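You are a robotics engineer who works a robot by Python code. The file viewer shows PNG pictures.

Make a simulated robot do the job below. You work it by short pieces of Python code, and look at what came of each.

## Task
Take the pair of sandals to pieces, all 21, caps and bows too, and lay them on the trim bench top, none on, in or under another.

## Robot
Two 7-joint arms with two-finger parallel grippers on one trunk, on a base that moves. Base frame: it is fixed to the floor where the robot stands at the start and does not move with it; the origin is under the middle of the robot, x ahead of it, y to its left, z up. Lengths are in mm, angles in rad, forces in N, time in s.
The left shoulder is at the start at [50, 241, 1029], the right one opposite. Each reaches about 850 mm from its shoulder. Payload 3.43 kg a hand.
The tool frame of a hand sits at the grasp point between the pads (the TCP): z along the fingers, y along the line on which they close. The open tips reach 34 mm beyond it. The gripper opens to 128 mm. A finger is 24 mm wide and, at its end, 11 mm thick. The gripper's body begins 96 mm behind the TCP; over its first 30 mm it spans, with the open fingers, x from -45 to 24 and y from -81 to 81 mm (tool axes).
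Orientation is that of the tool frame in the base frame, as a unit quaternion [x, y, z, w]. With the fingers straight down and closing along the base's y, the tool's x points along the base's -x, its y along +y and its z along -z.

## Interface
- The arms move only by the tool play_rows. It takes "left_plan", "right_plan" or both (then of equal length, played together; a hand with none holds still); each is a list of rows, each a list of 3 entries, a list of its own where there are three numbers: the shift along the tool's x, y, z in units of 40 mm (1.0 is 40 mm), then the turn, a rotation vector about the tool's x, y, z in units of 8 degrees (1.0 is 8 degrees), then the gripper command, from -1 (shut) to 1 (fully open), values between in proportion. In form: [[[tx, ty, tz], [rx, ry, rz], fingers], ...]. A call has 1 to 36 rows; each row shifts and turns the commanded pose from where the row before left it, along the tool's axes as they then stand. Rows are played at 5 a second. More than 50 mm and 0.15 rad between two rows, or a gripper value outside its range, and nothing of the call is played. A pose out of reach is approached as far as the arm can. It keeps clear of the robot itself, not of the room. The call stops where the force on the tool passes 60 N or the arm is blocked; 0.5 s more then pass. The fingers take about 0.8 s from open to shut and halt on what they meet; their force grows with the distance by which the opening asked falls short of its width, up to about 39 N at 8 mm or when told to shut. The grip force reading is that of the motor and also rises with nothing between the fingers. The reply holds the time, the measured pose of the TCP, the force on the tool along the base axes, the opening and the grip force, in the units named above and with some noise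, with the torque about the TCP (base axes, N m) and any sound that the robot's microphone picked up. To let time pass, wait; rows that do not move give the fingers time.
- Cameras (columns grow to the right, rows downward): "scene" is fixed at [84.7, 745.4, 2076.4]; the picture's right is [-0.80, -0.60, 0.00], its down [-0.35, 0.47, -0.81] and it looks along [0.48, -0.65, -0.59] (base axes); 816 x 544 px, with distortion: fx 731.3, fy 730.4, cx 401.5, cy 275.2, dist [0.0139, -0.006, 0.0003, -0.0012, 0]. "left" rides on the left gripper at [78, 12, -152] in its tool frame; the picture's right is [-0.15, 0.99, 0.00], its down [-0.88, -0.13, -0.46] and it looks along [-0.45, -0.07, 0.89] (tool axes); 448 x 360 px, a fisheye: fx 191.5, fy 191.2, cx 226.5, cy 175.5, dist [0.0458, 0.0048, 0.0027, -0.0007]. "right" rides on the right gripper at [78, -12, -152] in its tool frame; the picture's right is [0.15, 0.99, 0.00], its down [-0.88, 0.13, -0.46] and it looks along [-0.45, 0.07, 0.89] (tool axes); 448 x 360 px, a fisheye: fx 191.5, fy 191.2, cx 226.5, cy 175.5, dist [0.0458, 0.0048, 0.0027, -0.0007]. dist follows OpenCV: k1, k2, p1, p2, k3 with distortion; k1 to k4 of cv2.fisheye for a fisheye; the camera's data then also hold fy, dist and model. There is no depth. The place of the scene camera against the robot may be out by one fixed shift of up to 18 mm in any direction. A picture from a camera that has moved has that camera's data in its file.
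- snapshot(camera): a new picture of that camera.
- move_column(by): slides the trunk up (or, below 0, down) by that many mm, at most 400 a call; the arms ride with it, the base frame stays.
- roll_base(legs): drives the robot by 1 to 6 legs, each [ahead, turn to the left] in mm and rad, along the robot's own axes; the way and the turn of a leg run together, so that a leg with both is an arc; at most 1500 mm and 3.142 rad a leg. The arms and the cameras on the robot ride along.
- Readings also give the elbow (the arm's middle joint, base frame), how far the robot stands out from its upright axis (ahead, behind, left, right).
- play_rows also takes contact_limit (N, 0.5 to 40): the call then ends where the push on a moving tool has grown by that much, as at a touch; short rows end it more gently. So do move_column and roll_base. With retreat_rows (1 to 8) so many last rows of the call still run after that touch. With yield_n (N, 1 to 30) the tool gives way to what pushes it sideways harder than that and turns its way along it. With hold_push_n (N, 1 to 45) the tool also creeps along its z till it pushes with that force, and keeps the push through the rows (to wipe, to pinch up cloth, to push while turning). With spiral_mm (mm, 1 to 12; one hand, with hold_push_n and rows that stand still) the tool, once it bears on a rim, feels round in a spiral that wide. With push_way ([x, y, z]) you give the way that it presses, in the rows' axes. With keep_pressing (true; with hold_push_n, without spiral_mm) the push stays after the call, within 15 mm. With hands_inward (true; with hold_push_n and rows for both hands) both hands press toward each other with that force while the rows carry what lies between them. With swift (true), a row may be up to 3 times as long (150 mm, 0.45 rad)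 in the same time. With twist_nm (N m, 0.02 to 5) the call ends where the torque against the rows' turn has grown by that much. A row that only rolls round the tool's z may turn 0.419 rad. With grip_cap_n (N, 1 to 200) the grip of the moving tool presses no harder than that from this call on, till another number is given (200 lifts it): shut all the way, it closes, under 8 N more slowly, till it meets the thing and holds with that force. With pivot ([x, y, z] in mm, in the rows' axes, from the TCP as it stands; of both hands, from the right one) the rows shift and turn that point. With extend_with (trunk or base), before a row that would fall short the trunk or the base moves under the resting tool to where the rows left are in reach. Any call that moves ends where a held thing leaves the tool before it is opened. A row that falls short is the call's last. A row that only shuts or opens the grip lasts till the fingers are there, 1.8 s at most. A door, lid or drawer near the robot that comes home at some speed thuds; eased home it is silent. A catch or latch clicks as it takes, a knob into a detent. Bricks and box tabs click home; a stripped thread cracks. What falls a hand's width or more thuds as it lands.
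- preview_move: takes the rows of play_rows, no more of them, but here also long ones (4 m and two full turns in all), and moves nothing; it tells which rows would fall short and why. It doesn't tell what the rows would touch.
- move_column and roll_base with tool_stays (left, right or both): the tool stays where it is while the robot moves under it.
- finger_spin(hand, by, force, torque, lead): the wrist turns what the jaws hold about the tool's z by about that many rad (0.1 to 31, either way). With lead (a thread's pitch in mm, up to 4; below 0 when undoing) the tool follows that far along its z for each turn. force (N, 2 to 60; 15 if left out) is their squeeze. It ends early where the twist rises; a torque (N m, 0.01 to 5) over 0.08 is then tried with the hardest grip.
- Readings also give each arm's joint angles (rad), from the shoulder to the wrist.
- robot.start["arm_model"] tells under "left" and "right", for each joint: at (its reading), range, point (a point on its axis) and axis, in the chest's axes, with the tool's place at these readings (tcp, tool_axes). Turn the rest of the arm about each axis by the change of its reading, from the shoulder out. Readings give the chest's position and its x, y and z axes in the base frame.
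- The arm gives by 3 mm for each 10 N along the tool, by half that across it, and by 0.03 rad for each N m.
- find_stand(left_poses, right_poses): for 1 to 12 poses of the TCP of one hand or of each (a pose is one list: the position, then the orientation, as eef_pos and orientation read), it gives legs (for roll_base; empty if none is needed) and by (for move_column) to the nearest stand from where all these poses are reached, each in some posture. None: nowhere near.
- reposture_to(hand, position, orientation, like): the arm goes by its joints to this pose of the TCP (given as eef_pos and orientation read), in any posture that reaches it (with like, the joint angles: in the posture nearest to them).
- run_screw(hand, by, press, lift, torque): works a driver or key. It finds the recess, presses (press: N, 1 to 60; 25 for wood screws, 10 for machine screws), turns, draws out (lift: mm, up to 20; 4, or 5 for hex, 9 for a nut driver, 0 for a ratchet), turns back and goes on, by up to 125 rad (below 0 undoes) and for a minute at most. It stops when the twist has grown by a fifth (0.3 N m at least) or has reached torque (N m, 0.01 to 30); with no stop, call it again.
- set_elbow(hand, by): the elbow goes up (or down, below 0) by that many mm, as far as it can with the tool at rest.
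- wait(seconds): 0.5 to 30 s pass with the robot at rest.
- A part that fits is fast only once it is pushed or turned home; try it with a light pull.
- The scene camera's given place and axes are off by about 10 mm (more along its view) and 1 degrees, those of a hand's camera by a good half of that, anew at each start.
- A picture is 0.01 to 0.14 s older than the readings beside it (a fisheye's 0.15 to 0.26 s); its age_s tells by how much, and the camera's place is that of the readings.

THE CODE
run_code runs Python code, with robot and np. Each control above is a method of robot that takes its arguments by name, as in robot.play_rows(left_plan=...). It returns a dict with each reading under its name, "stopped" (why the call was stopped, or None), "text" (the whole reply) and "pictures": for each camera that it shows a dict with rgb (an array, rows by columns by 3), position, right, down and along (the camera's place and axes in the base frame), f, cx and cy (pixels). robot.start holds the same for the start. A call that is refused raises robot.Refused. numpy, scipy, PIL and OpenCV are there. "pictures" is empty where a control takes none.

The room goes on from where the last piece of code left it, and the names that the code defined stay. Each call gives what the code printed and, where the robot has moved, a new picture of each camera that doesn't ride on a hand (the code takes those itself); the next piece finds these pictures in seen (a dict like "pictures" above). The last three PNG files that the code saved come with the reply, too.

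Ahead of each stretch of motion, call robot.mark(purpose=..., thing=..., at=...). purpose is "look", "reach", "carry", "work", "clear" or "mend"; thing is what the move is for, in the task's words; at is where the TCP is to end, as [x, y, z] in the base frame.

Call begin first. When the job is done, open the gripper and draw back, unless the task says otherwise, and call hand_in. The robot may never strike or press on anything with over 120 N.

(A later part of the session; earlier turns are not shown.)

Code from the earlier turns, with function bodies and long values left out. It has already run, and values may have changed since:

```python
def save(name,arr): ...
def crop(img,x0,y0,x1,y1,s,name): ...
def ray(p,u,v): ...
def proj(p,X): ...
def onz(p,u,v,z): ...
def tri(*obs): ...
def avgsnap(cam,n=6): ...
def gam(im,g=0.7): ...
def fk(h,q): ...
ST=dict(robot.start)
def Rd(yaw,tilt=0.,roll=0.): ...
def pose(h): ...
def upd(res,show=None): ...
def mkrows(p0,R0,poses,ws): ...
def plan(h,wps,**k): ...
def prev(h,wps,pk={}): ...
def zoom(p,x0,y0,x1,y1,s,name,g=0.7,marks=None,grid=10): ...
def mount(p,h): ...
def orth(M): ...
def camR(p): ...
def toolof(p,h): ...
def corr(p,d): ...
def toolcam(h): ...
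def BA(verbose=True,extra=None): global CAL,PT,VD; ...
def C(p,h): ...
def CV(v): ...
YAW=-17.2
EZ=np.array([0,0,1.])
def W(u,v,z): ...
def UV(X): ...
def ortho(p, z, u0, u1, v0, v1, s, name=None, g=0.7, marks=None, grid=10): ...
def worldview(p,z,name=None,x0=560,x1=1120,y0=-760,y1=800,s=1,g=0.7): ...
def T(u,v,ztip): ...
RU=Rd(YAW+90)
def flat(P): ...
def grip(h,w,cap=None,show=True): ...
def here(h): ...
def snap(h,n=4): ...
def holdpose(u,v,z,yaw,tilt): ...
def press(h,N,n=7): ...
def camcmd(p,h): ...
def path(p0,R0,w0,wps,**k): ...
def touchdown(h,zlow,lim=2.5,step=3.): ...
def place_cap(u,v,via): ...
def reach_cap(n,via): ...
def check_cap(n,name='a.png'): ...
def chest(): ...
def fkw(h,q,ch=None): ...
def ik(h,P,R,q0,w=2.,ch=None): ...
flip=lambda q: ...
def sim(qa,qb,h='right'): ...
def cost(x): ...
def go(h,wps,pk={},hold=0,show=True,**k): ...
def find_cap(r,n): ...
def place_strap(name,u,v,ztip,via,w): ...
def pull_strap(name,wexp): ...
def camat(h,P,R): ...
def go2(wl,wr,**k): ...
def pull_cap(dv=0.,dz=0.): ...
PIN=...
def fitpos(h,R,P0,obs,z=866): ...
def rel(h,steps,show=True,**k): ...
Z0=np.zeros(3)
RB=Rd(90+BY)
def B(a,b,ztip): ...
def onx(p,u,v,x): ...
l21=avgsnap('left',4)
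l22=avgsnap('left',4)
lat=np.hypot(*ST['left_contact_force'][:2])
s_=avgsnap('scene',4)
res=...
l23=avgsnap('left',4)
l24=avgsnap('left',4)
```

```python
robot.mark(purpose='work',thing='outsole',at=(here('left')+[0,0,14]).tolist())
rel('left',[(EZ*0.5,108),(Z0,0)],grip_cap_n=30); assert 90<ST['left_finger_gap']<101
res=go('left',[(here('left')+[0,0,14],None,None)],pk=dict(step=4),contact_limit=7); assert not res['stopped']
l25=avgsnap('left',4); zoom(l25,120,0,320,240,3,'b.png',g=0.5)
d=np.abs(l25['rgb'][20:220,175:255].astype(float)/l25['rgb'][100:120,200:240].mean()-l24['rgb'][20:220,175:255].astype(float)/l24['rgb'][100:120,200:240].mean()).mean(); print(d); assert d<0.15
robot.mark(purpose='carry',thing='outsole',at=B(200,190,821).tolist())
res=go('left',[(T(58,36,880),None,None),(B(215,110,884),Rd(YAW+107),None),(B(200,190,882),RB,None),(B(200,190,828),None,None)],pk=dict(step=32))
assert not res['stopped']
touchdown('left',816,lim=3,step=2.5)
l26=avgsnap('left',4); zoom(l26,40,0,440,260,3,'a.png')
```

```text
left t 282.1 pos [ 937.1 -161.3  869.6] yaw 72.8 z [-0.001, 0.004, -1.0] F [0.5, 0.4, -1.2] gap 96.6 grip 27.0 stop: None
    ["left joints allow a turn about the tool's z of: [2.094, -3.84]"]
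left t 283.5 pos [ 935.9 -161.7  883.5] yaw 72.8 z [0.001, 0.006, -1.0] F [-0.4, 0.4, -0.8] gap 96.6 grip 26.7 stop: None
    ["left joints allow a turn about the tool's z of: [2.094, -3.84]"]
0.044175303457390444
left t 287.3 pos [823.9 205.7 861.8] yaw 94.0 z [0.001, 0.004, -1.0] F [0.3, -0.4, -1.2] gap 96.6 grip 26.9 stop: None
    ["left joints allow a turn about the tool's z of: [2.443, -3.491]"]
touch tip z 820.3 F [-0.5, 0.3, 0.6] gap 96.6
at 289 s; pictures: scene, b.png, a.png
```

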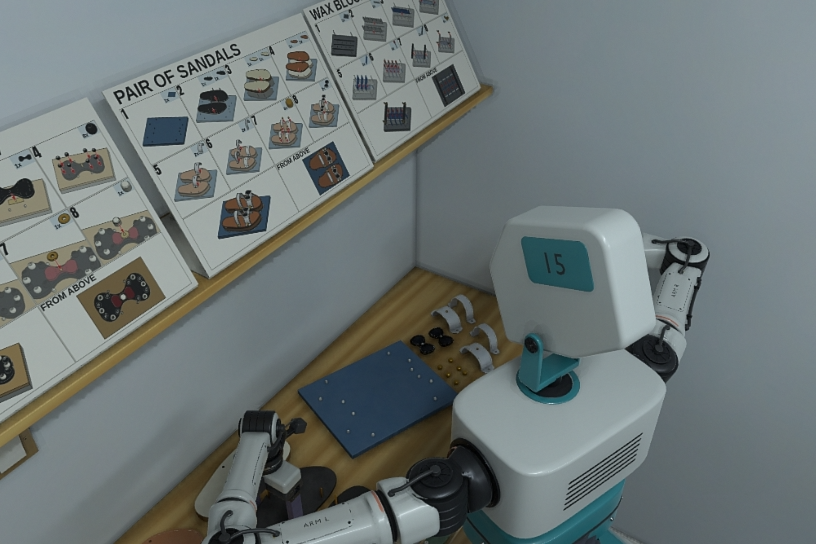

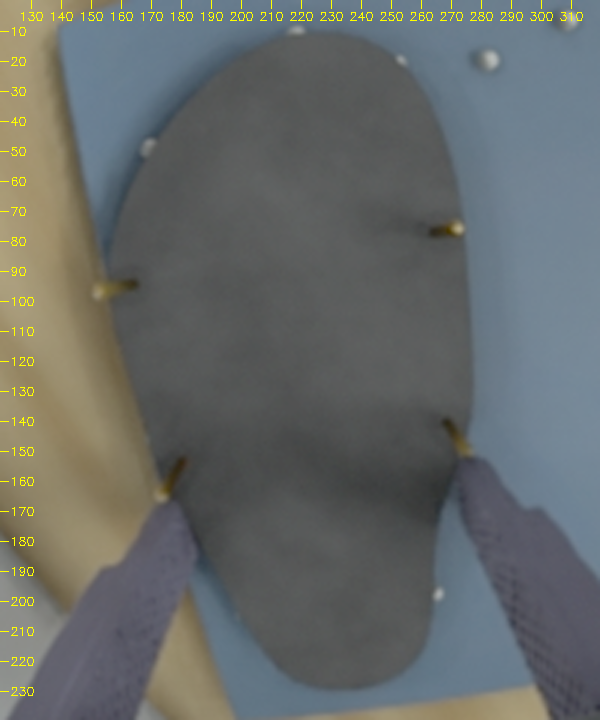

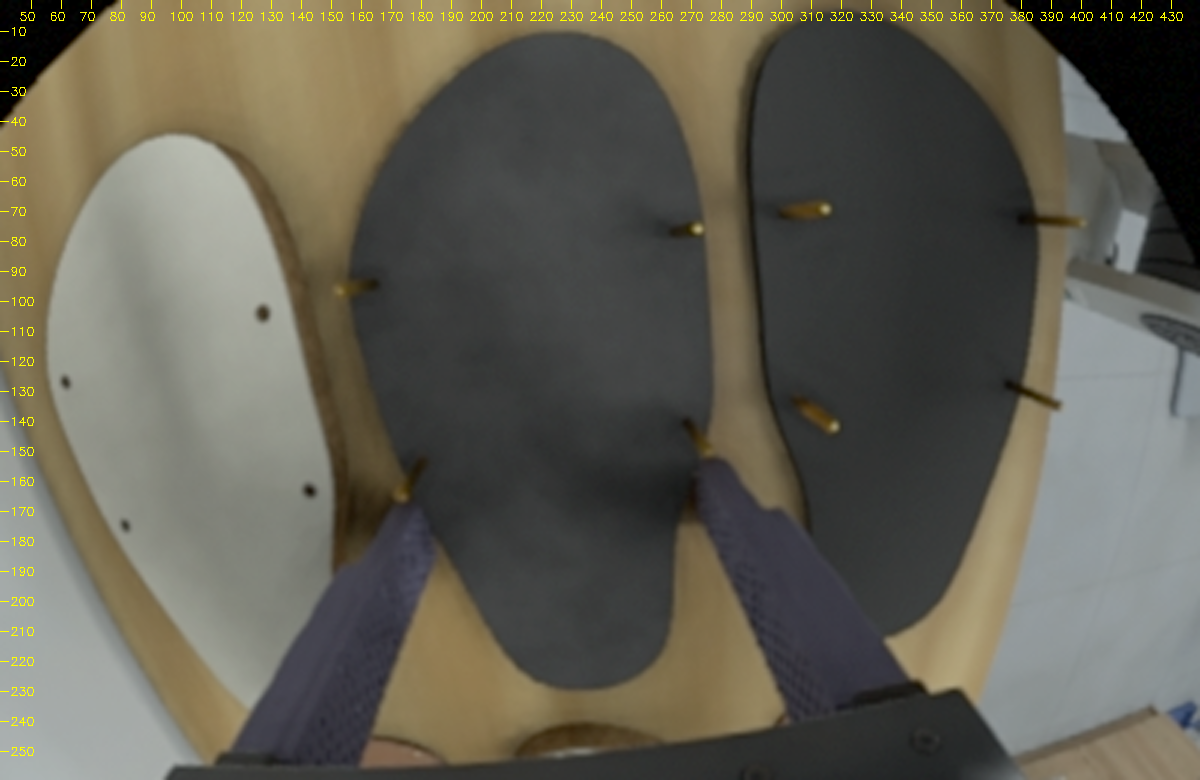

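```python
robot.mark(purpose='clear',thing='outsole',at=B(170,300,1010).tolist())
grip('left',106,show=False)
go2([(B(200,190,885),None,106),(B(170,300,1010),None,128)],[(here('right')+[0,0,1],None,128),(here('right')+[15,25,60],None,128)])
lE=avgsnap('left',8); rE=avgsnap('right',8); sE=avgsnap('scene',6)
zoom(lE,40,0,420,260,3,'a.png',grid=0); zoom(rE,150,60,420,270,5,'b.png',grid=0); zoom(sE,100,260,520,544,3,'c.png',grid=0)
```

```text
left t 291.6 pos [ 789.   312.8 1045.2] yaw 94.0 z [0.001, 0.001, -1.0] F [0.2, -0.6, -0.5] gap 128.0 grip 0.1 stop: None
right t 291.6 pos [ 670.5 -468.2 1026.4] yaw -34.7 z [0.0, 0.0, -1.0] F [-0.5, -0.3, -1.1] gap 127.8 grip 0.1 stop: None
    ["left joints allow a turn about the tool's z of: [2.094, -3.84]", "right joints allow a turn about the tool's z of: [1.92, -4.014]"]
off [[3.8, 1.9, 1.2], [-0.3, -0.6, 2.2]]
at 292 s; pictures: scene, a.png, b.png, c.png
```

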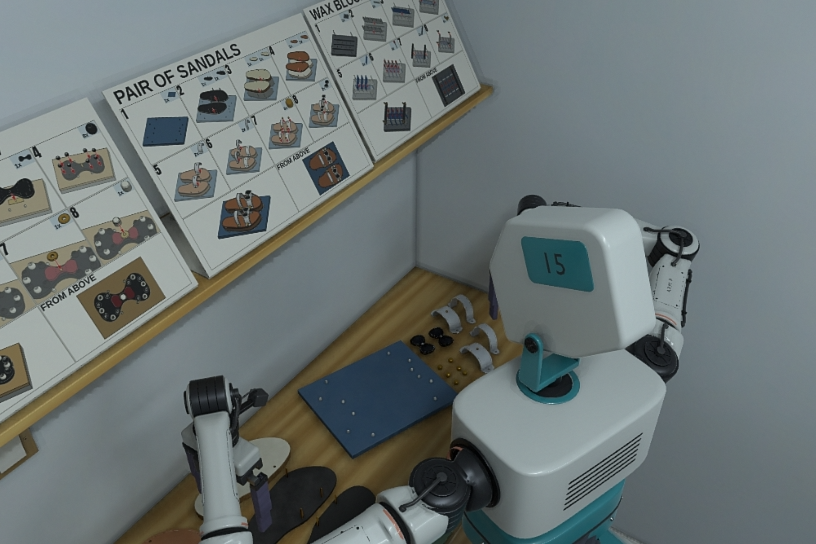

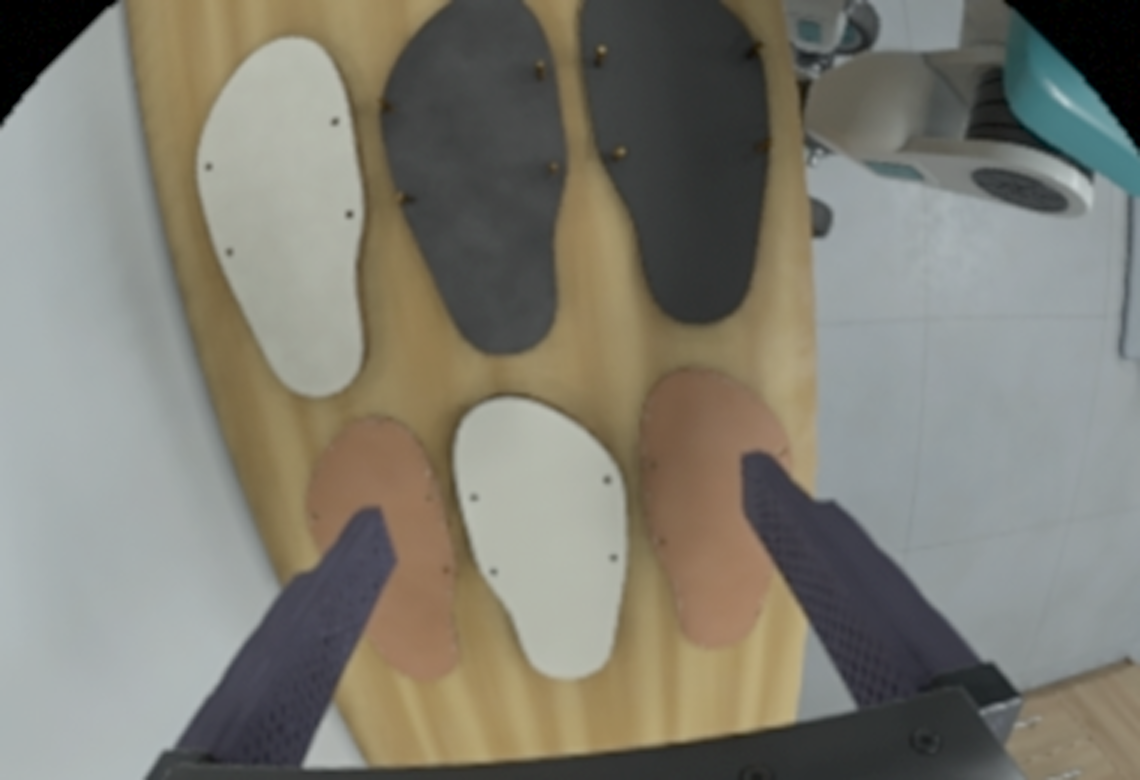

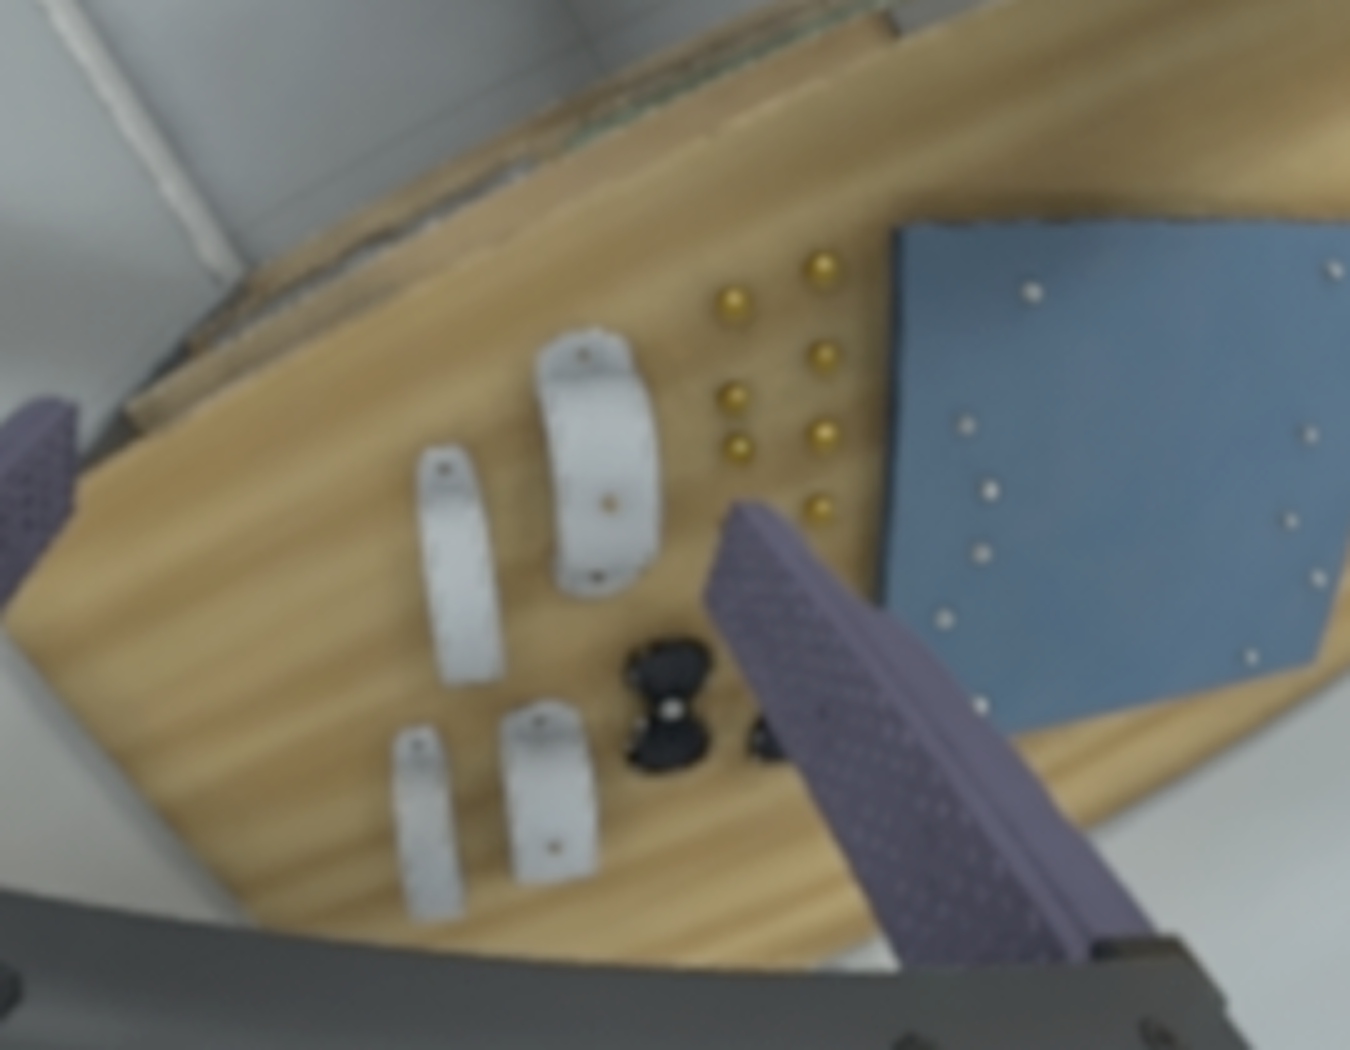

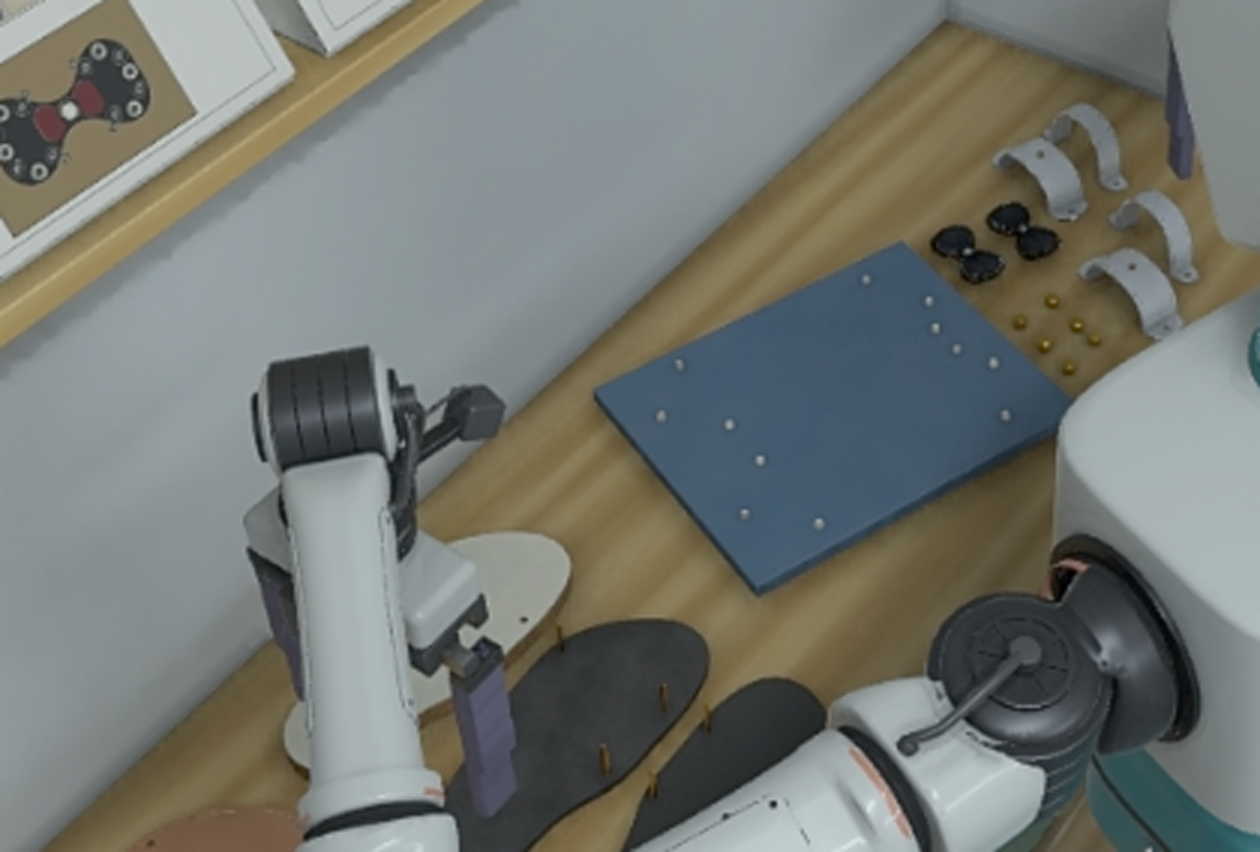

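Request:
hand_in()

```text
Handed in.
```

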